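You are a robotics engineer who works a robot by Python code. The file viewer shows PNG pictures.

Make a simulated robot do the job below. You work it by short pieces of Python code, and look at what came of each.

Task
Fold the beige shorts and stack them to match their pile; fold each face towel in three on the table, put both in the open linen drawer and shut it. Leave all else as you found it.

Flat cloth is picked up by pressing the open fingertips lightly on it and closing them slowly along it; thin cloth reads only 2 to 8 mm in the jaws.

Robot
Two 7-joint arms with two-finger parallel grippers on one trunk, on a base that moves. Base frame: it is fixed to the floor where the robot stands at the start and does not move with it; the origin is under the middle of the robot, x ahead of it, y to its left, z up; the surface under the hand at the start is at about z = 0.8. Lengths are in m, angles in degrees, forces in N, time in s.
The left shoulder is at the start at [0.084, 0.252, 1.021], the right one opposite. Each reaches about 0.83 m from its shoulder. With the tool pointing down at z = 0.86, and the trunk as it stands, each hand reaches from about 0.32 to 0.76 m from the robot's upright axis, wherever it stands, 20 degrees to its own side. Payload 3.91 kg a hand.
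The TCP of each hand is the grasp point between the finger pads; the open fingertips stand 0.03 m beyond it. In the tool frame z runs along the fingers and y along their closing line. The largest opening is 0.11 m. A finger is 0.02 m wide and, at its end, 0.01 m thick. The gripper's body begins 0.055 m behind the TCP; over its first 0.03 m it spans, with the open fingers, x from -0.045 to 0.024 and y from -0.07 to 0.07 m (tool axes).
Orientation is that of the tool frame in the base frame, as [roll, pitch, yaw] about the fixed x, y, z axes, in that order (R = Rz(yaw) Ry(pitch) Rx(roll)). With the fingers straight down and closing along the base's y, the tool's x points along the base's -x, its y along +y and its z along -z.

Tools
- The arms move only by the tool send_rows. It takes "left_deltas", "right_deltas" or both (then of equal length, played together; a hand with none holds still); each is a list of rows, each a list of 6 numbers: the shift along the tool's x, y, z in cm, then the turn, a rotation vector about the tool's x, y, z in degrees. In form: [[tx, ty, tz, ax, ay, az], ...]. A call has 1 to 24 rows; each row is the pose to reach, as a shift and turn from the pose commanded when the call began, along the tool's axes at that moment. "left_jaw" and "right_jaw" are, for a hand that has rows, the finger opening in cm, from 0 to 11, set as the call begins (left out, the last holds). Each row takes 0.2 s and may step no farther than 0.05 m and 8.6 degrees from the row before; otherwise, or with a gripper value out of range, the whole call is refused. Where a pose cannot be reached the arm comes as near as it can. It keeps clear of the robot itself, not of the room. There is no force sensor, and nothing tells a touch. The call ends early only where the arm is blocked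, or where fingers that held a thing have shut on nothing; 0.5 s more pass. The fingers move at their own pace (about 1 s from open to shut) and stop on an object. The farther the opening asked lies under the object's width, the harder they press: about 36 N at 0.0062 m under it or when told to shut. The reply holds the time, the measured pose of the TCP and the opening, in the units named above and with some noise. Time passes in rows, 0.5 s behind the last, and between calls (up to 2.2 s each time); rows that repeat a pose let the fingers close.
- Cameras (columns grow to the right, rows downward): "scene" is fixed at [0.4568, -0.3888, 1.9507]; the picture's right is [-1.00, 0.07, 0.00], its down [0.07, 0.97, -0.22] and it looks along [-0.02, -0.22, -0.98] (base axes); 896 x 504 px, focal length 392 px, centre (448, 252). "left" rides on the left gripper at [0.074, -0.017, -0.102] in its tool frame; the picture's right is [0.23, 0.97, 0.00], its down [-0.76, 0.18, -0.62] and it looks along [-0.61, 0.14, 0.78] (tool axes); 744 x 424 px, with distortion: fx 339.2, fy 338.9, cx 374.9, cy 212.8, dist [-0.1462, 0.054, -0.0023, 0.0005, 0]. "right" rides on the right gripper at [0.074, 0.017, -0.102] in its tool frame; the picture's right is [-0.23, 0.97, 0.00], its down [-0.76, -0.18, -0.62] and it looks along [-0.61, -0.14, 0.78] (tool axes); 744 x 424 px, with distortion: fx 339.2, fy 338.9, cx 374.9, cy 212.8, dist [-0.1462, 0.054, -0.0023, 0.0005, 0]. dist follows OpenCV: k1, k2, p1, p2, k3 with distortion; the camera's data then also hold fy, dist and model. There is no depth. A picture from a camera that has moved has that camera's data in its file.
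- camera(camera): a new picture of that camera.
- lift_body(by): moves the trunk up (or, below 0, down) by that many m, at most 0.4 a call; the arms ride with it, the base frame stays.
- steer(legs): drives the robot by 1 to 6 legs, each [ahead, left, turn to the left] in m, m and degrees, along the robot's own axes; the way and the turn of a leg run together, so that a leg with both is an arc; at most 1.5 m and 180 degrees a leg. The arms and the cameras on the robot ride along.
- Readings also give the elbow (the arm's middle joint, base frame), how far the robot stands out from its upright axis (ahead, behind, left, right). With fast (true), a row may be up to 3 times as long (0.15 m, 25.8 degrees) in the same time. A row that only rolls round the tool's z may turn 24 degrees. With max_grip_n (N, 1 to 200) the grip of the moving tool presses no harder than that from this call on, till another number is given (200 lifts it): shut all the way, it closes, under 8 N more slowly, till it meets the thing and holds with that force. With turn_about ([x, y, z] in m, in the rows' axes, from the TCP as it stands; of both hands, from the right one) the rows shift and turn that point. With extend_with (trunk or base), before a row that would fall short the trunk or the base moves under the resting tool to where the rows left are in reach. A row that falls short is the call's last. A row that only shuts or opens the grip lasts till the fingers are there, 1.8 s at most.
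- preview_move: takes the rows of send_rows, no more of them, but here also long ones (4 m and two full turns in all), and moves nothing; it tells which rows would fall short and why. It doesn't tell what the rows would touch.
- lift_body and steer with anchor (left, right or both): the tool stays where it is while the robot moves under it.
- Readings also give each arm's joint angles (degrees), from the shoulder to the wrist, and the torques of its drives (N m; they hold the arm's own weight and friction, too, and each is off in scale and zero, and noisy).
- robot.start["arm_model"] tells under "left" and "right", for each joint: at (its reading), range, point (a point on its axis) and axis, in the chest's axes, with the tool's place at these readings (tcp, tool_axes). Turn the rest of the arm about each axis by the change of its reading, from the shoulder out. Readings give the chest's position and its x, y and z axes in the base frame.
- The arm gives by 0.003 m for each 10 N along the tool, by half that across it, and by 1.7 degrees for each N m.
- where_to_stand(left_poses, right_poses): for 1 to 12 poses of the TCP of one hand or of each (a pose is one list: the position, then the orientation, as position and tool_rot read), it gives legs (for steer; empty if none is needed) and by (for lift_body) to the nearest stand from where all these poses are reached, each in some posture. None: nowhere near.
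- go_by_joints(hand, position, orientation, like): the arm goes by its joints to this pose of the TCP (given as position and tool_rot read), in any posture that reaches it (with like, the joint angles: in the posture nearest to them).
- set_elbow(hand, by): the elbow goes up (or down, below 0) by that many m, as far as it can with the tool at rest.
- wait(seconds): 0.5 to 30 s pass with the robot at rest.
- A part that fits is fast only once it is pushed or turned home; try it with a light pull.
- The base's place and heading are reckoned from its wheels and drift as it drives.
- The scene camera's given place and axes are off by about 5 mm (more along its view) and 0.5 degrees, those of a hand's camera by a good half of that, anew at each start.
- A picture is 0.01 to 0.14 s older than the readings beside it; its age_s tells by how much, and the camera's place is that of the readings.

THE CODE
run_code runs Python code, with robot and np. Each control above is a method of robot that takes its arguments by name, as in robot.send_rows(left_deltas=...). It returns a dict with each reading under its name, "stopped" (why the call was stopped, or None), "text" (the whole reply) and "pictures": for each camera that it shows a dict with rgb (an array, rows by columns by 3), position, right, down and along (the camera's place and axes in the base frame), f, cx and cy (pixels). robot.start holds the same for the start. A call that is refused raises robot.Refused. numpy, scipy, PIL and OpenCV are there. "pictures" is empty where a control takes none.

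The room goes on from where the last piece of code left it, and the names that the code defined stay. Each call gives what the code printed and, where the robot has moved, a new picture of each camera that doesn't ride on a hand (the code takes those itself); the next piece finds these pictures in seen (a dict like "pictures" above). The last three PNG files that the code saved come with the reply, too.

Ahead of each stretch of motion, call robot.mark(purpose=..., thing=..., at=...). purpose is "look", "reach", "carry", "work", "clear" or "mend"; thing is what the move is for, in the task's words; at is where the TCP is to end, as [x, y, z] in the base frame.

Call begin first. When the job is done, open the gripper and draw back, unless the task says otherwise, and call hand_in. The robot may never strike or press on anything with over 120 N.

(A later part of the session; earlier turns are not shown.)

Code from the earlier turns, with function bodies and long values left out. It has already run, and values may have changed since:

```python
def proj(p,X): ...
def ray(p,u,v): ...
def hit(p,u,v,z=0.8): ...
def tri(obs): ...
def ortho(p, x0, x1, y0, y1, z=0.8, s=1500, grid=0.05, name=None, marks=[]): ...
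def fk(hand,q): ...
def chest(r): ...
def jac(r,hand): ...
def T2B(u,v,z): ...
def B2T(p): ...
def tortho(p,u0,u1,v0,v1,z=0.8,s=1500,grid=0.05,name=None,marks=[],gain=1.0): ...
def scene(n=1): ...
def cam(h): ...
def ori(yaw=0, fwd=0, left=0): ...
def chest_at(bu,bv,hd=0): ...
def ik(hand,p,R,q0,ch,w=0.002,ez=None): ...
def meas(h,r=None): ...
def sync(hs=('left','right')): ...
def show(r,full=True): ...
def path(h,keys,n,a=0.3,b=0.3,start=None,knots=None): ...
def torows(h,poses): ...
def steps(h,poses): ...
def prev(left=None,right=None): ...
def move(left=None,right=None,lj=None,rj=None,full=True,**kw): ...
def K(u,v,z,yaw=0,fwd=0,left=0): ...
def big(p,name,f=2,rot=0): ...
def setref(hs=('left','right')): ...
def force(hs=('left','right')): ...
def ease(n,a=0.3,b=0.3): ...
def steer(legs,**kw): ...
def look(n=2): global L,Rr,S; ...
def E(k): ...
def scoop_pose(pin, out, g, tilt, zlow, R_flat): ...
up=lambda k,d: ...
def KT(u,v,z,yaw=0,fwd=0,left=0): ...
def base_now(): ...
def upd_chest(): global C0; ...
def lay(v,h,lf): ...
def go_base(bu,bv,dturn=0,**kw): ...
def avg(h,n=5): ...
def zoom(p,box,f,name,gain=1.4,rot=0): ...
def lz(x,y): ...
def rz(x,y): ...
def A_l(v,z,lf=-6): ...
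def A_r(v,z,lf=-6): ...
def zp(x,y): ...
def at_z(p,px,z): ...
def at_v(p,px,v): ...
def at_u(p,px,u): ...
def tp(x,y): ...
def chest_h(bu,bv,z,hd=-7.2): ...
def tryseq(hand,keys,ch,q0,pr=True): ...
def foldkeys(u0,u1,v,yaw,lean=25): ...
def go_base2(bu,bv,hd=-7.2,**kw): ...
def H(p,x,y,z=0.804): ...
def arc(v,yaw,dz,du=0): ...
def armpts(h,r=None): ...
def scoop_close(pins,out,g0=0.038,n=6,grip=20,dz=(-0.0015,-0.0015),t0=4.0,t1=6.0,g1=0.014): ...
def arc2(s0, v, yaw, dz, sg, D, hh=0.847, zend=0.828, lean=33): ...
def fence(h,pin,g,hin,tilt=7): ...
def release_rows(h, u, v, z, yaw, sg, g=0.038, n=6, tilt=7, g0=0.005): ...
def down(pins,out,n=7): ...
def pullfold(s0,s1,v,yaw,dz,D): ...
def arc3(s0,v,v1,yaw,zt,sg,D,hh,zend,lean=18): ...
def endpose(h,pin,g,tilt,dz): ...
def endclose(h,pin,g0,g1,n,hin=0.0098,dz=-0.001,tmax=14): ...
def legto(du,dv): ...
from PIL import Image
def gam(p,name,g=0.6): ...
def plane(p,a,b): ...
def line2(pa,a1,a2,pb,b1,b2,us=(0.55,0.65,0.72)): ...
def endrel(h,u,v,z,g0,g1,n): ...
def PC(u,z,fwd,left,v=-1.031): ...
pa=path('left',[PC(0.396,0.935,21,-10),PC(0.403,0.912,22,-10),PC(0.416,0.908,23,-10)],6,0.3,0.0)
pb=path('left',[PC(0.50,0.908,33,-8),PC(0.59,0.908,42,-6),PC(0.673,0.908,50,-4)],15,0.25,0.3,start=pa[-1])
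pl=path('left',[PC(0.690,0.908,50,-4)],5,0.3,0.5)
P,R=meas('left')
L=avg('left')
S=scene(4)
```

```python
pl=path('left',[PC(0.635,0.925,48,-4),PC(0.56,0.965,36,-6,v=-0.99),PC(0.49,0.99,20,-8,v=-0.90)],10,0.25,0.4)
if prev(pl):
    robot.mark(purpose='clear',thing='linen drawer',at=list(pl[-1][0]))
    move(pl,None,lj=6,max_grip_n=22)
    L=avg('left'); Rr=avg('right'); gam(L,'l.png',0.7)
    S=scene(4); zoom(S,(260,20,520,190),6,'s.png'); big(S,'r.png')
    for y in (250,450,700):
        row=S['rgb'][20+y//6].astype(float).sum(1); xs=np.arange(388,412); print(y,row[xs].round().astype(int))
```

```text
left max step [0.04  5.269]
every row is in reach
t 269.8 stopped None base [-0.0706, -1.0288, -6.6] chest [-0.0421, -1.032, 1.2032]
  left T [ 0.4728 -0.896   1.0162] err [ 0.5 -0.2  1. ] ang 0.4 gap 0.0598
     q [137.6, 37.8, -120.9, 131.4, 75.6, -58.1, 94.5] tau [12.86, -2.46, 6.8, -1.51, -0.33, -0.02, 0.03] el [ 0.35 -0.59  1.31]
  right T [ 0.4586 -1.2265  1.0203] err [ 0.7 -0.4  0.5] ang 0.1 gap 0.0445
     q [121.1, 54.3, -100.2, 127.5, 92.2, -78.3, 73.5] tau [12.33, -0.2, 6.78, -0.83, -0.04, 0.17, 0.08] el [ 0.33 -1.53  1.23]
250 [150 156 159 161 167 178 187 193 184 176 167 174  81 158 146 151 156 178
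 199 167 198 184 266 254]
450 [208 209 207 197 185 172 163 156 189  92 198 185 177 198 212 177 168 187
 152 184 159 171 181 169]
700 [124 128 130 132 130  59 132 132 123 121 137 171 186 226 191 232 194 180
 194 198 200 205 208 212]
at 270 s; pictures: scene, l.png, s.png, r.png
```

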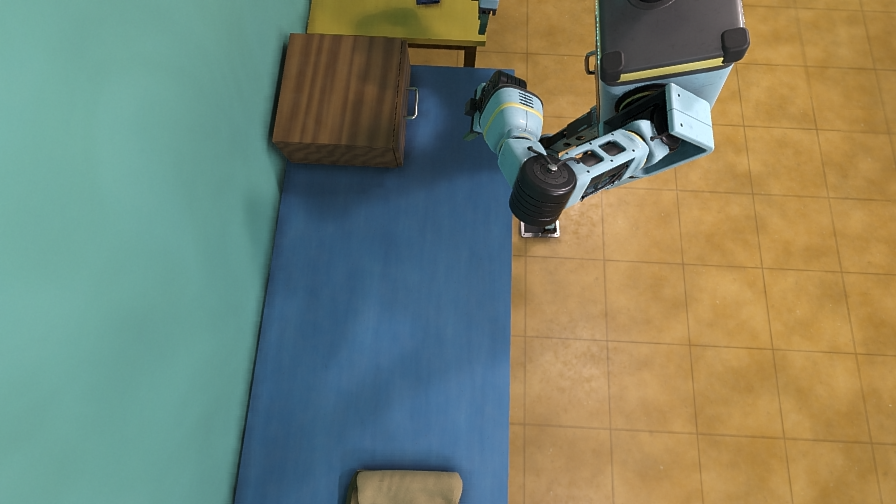

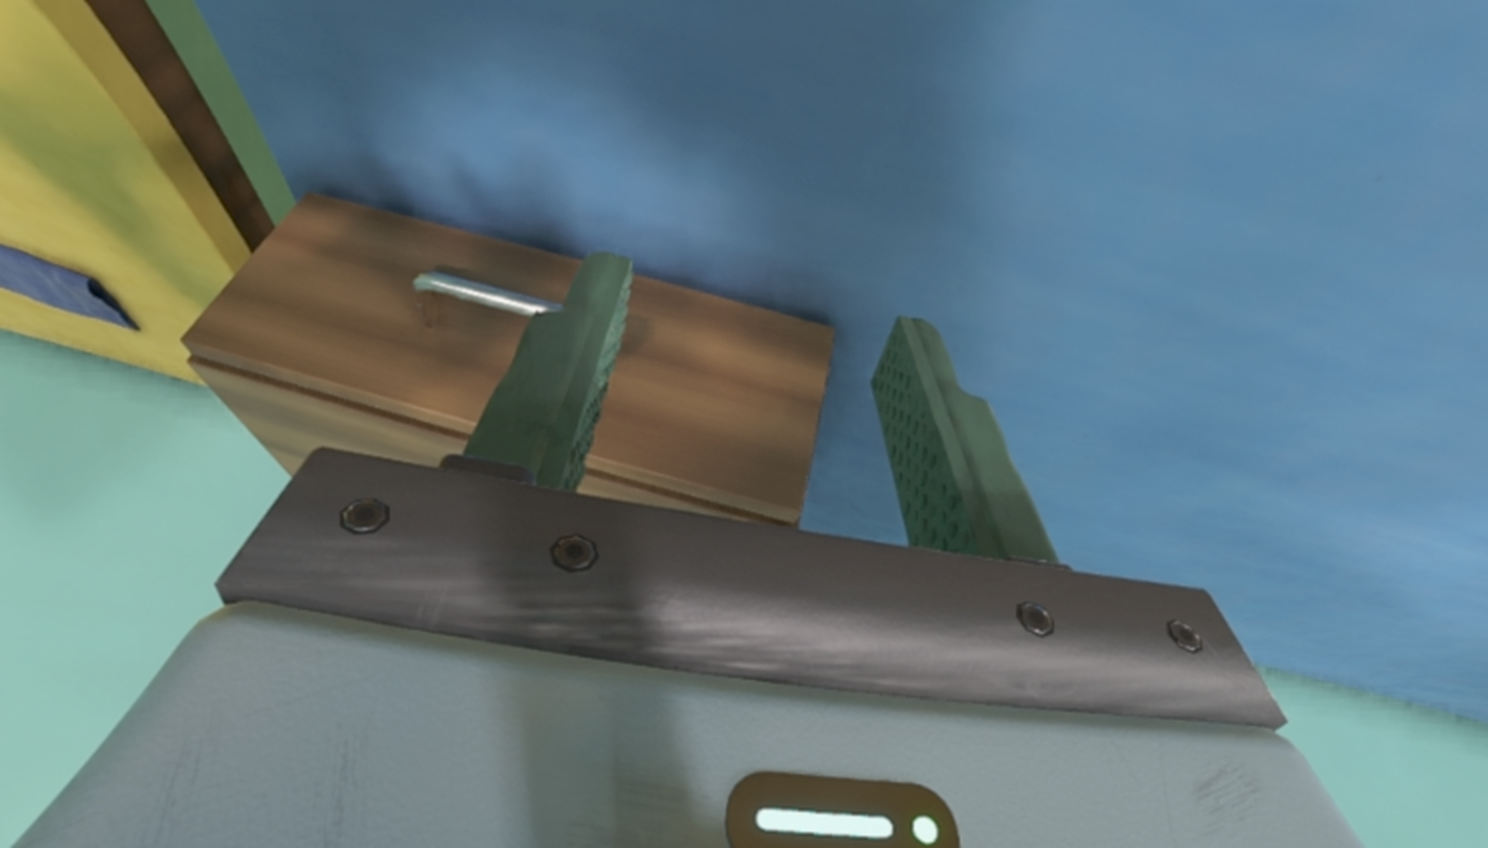

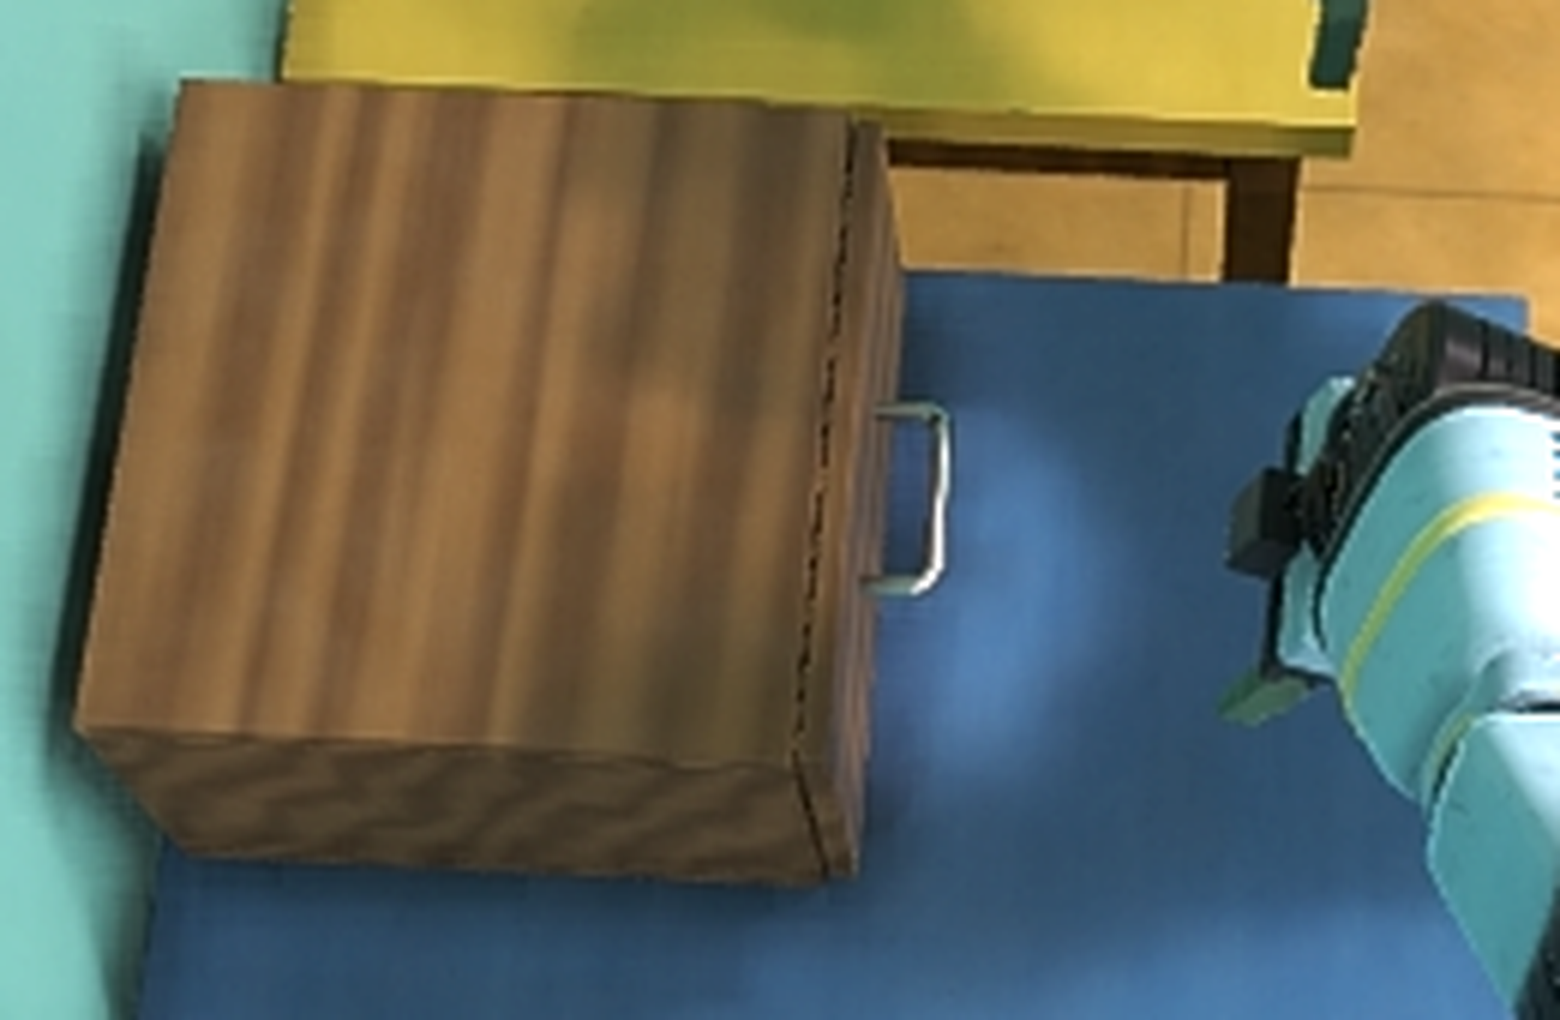

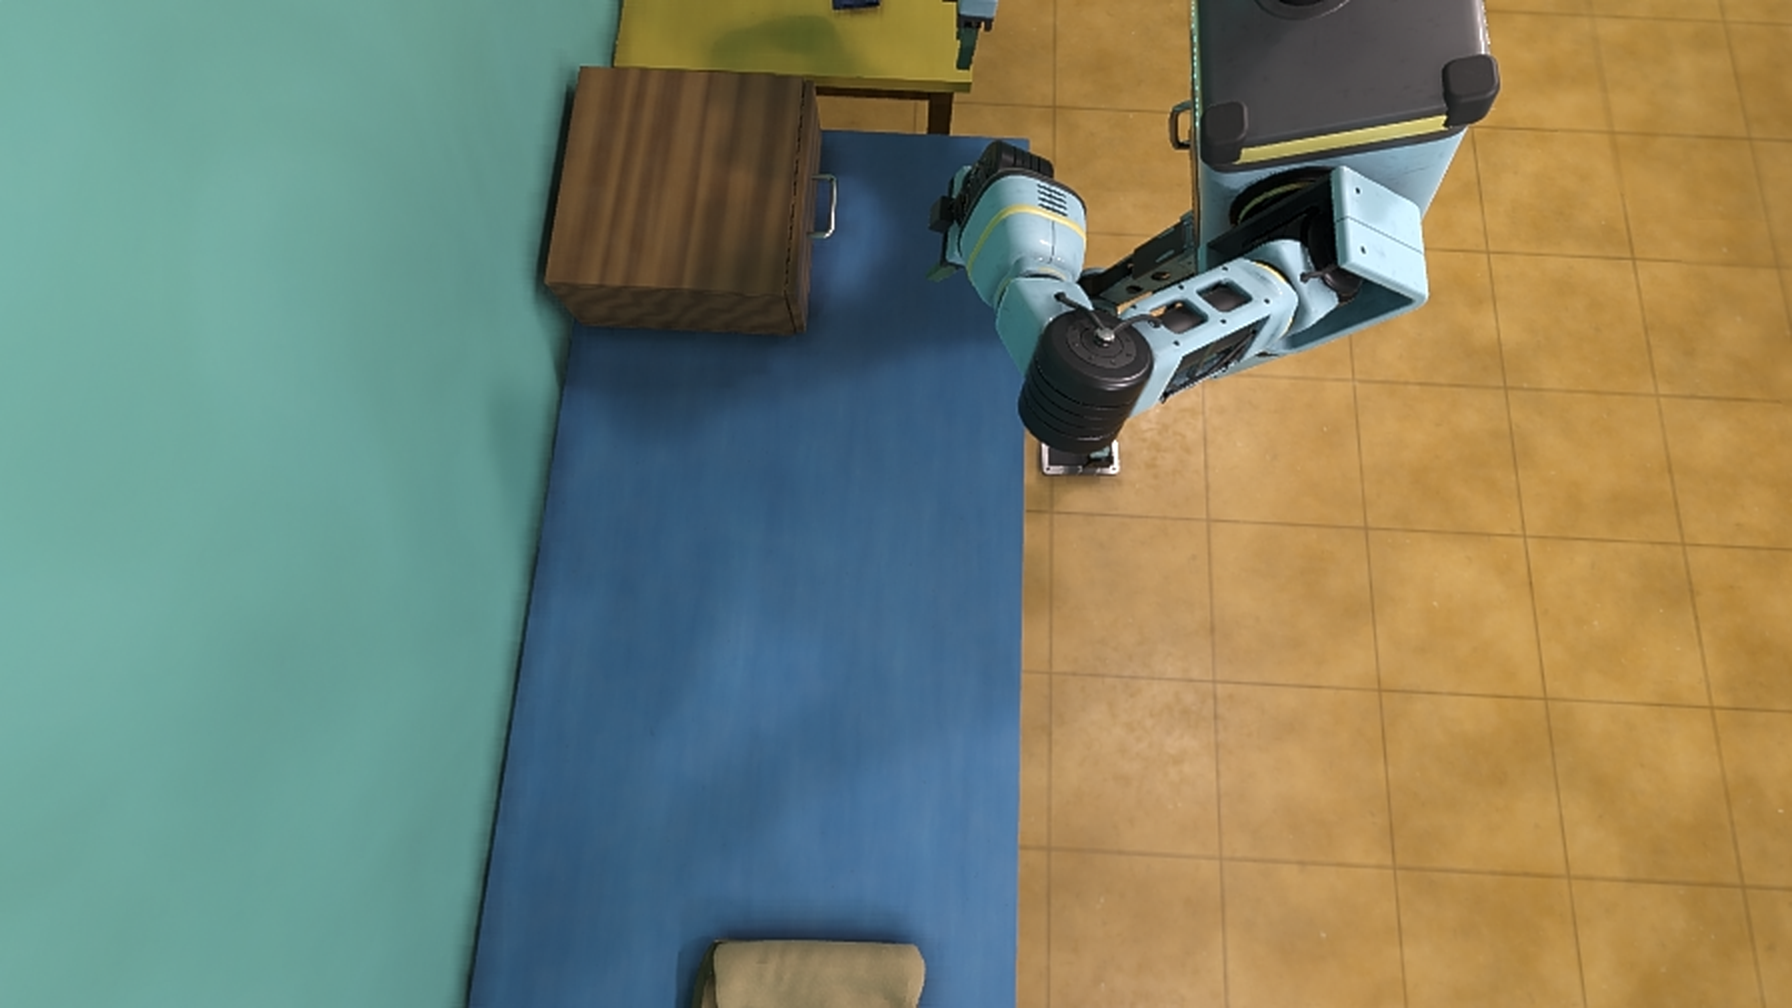

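```python
S0=robot.start['pictures']['scene']['rgb']
im=np.hstack([S0[:,220:620],S['rgb'][:,220:620]]).astype(np.uint8)
Image.fromarray(im).resize((1600,1008),Image.LANCZOS).save('s.png')
```

```text
at 270 s; pictures: s.png
```

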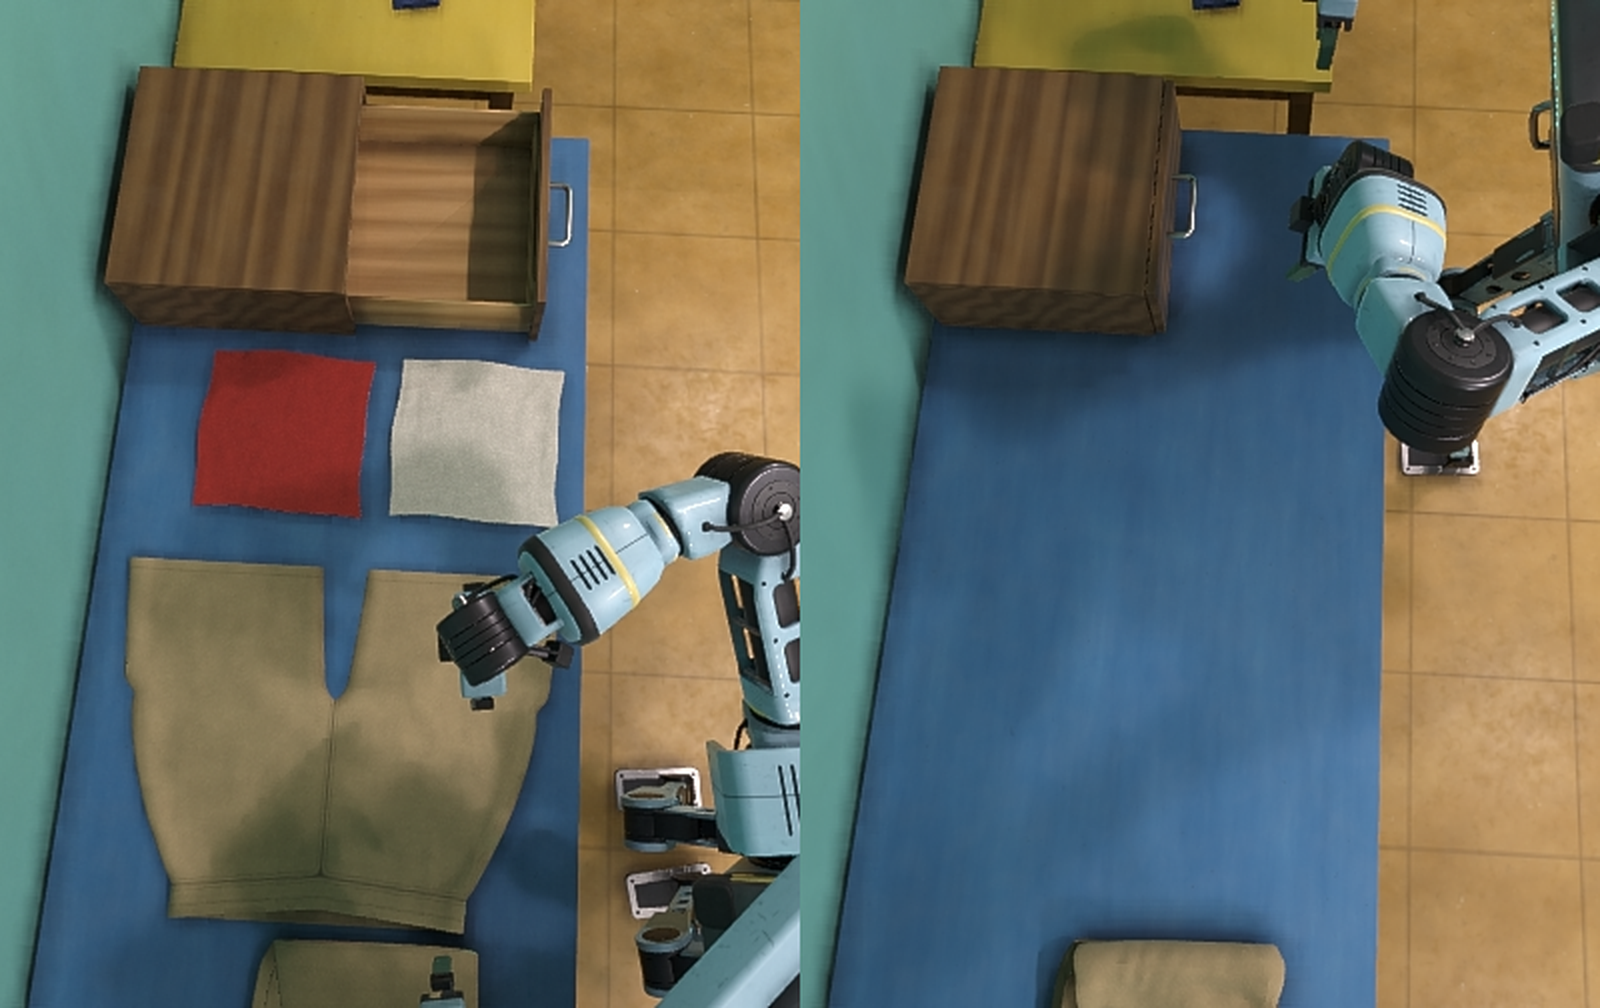

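Request:
hand_in()

```text
Handed in.
```

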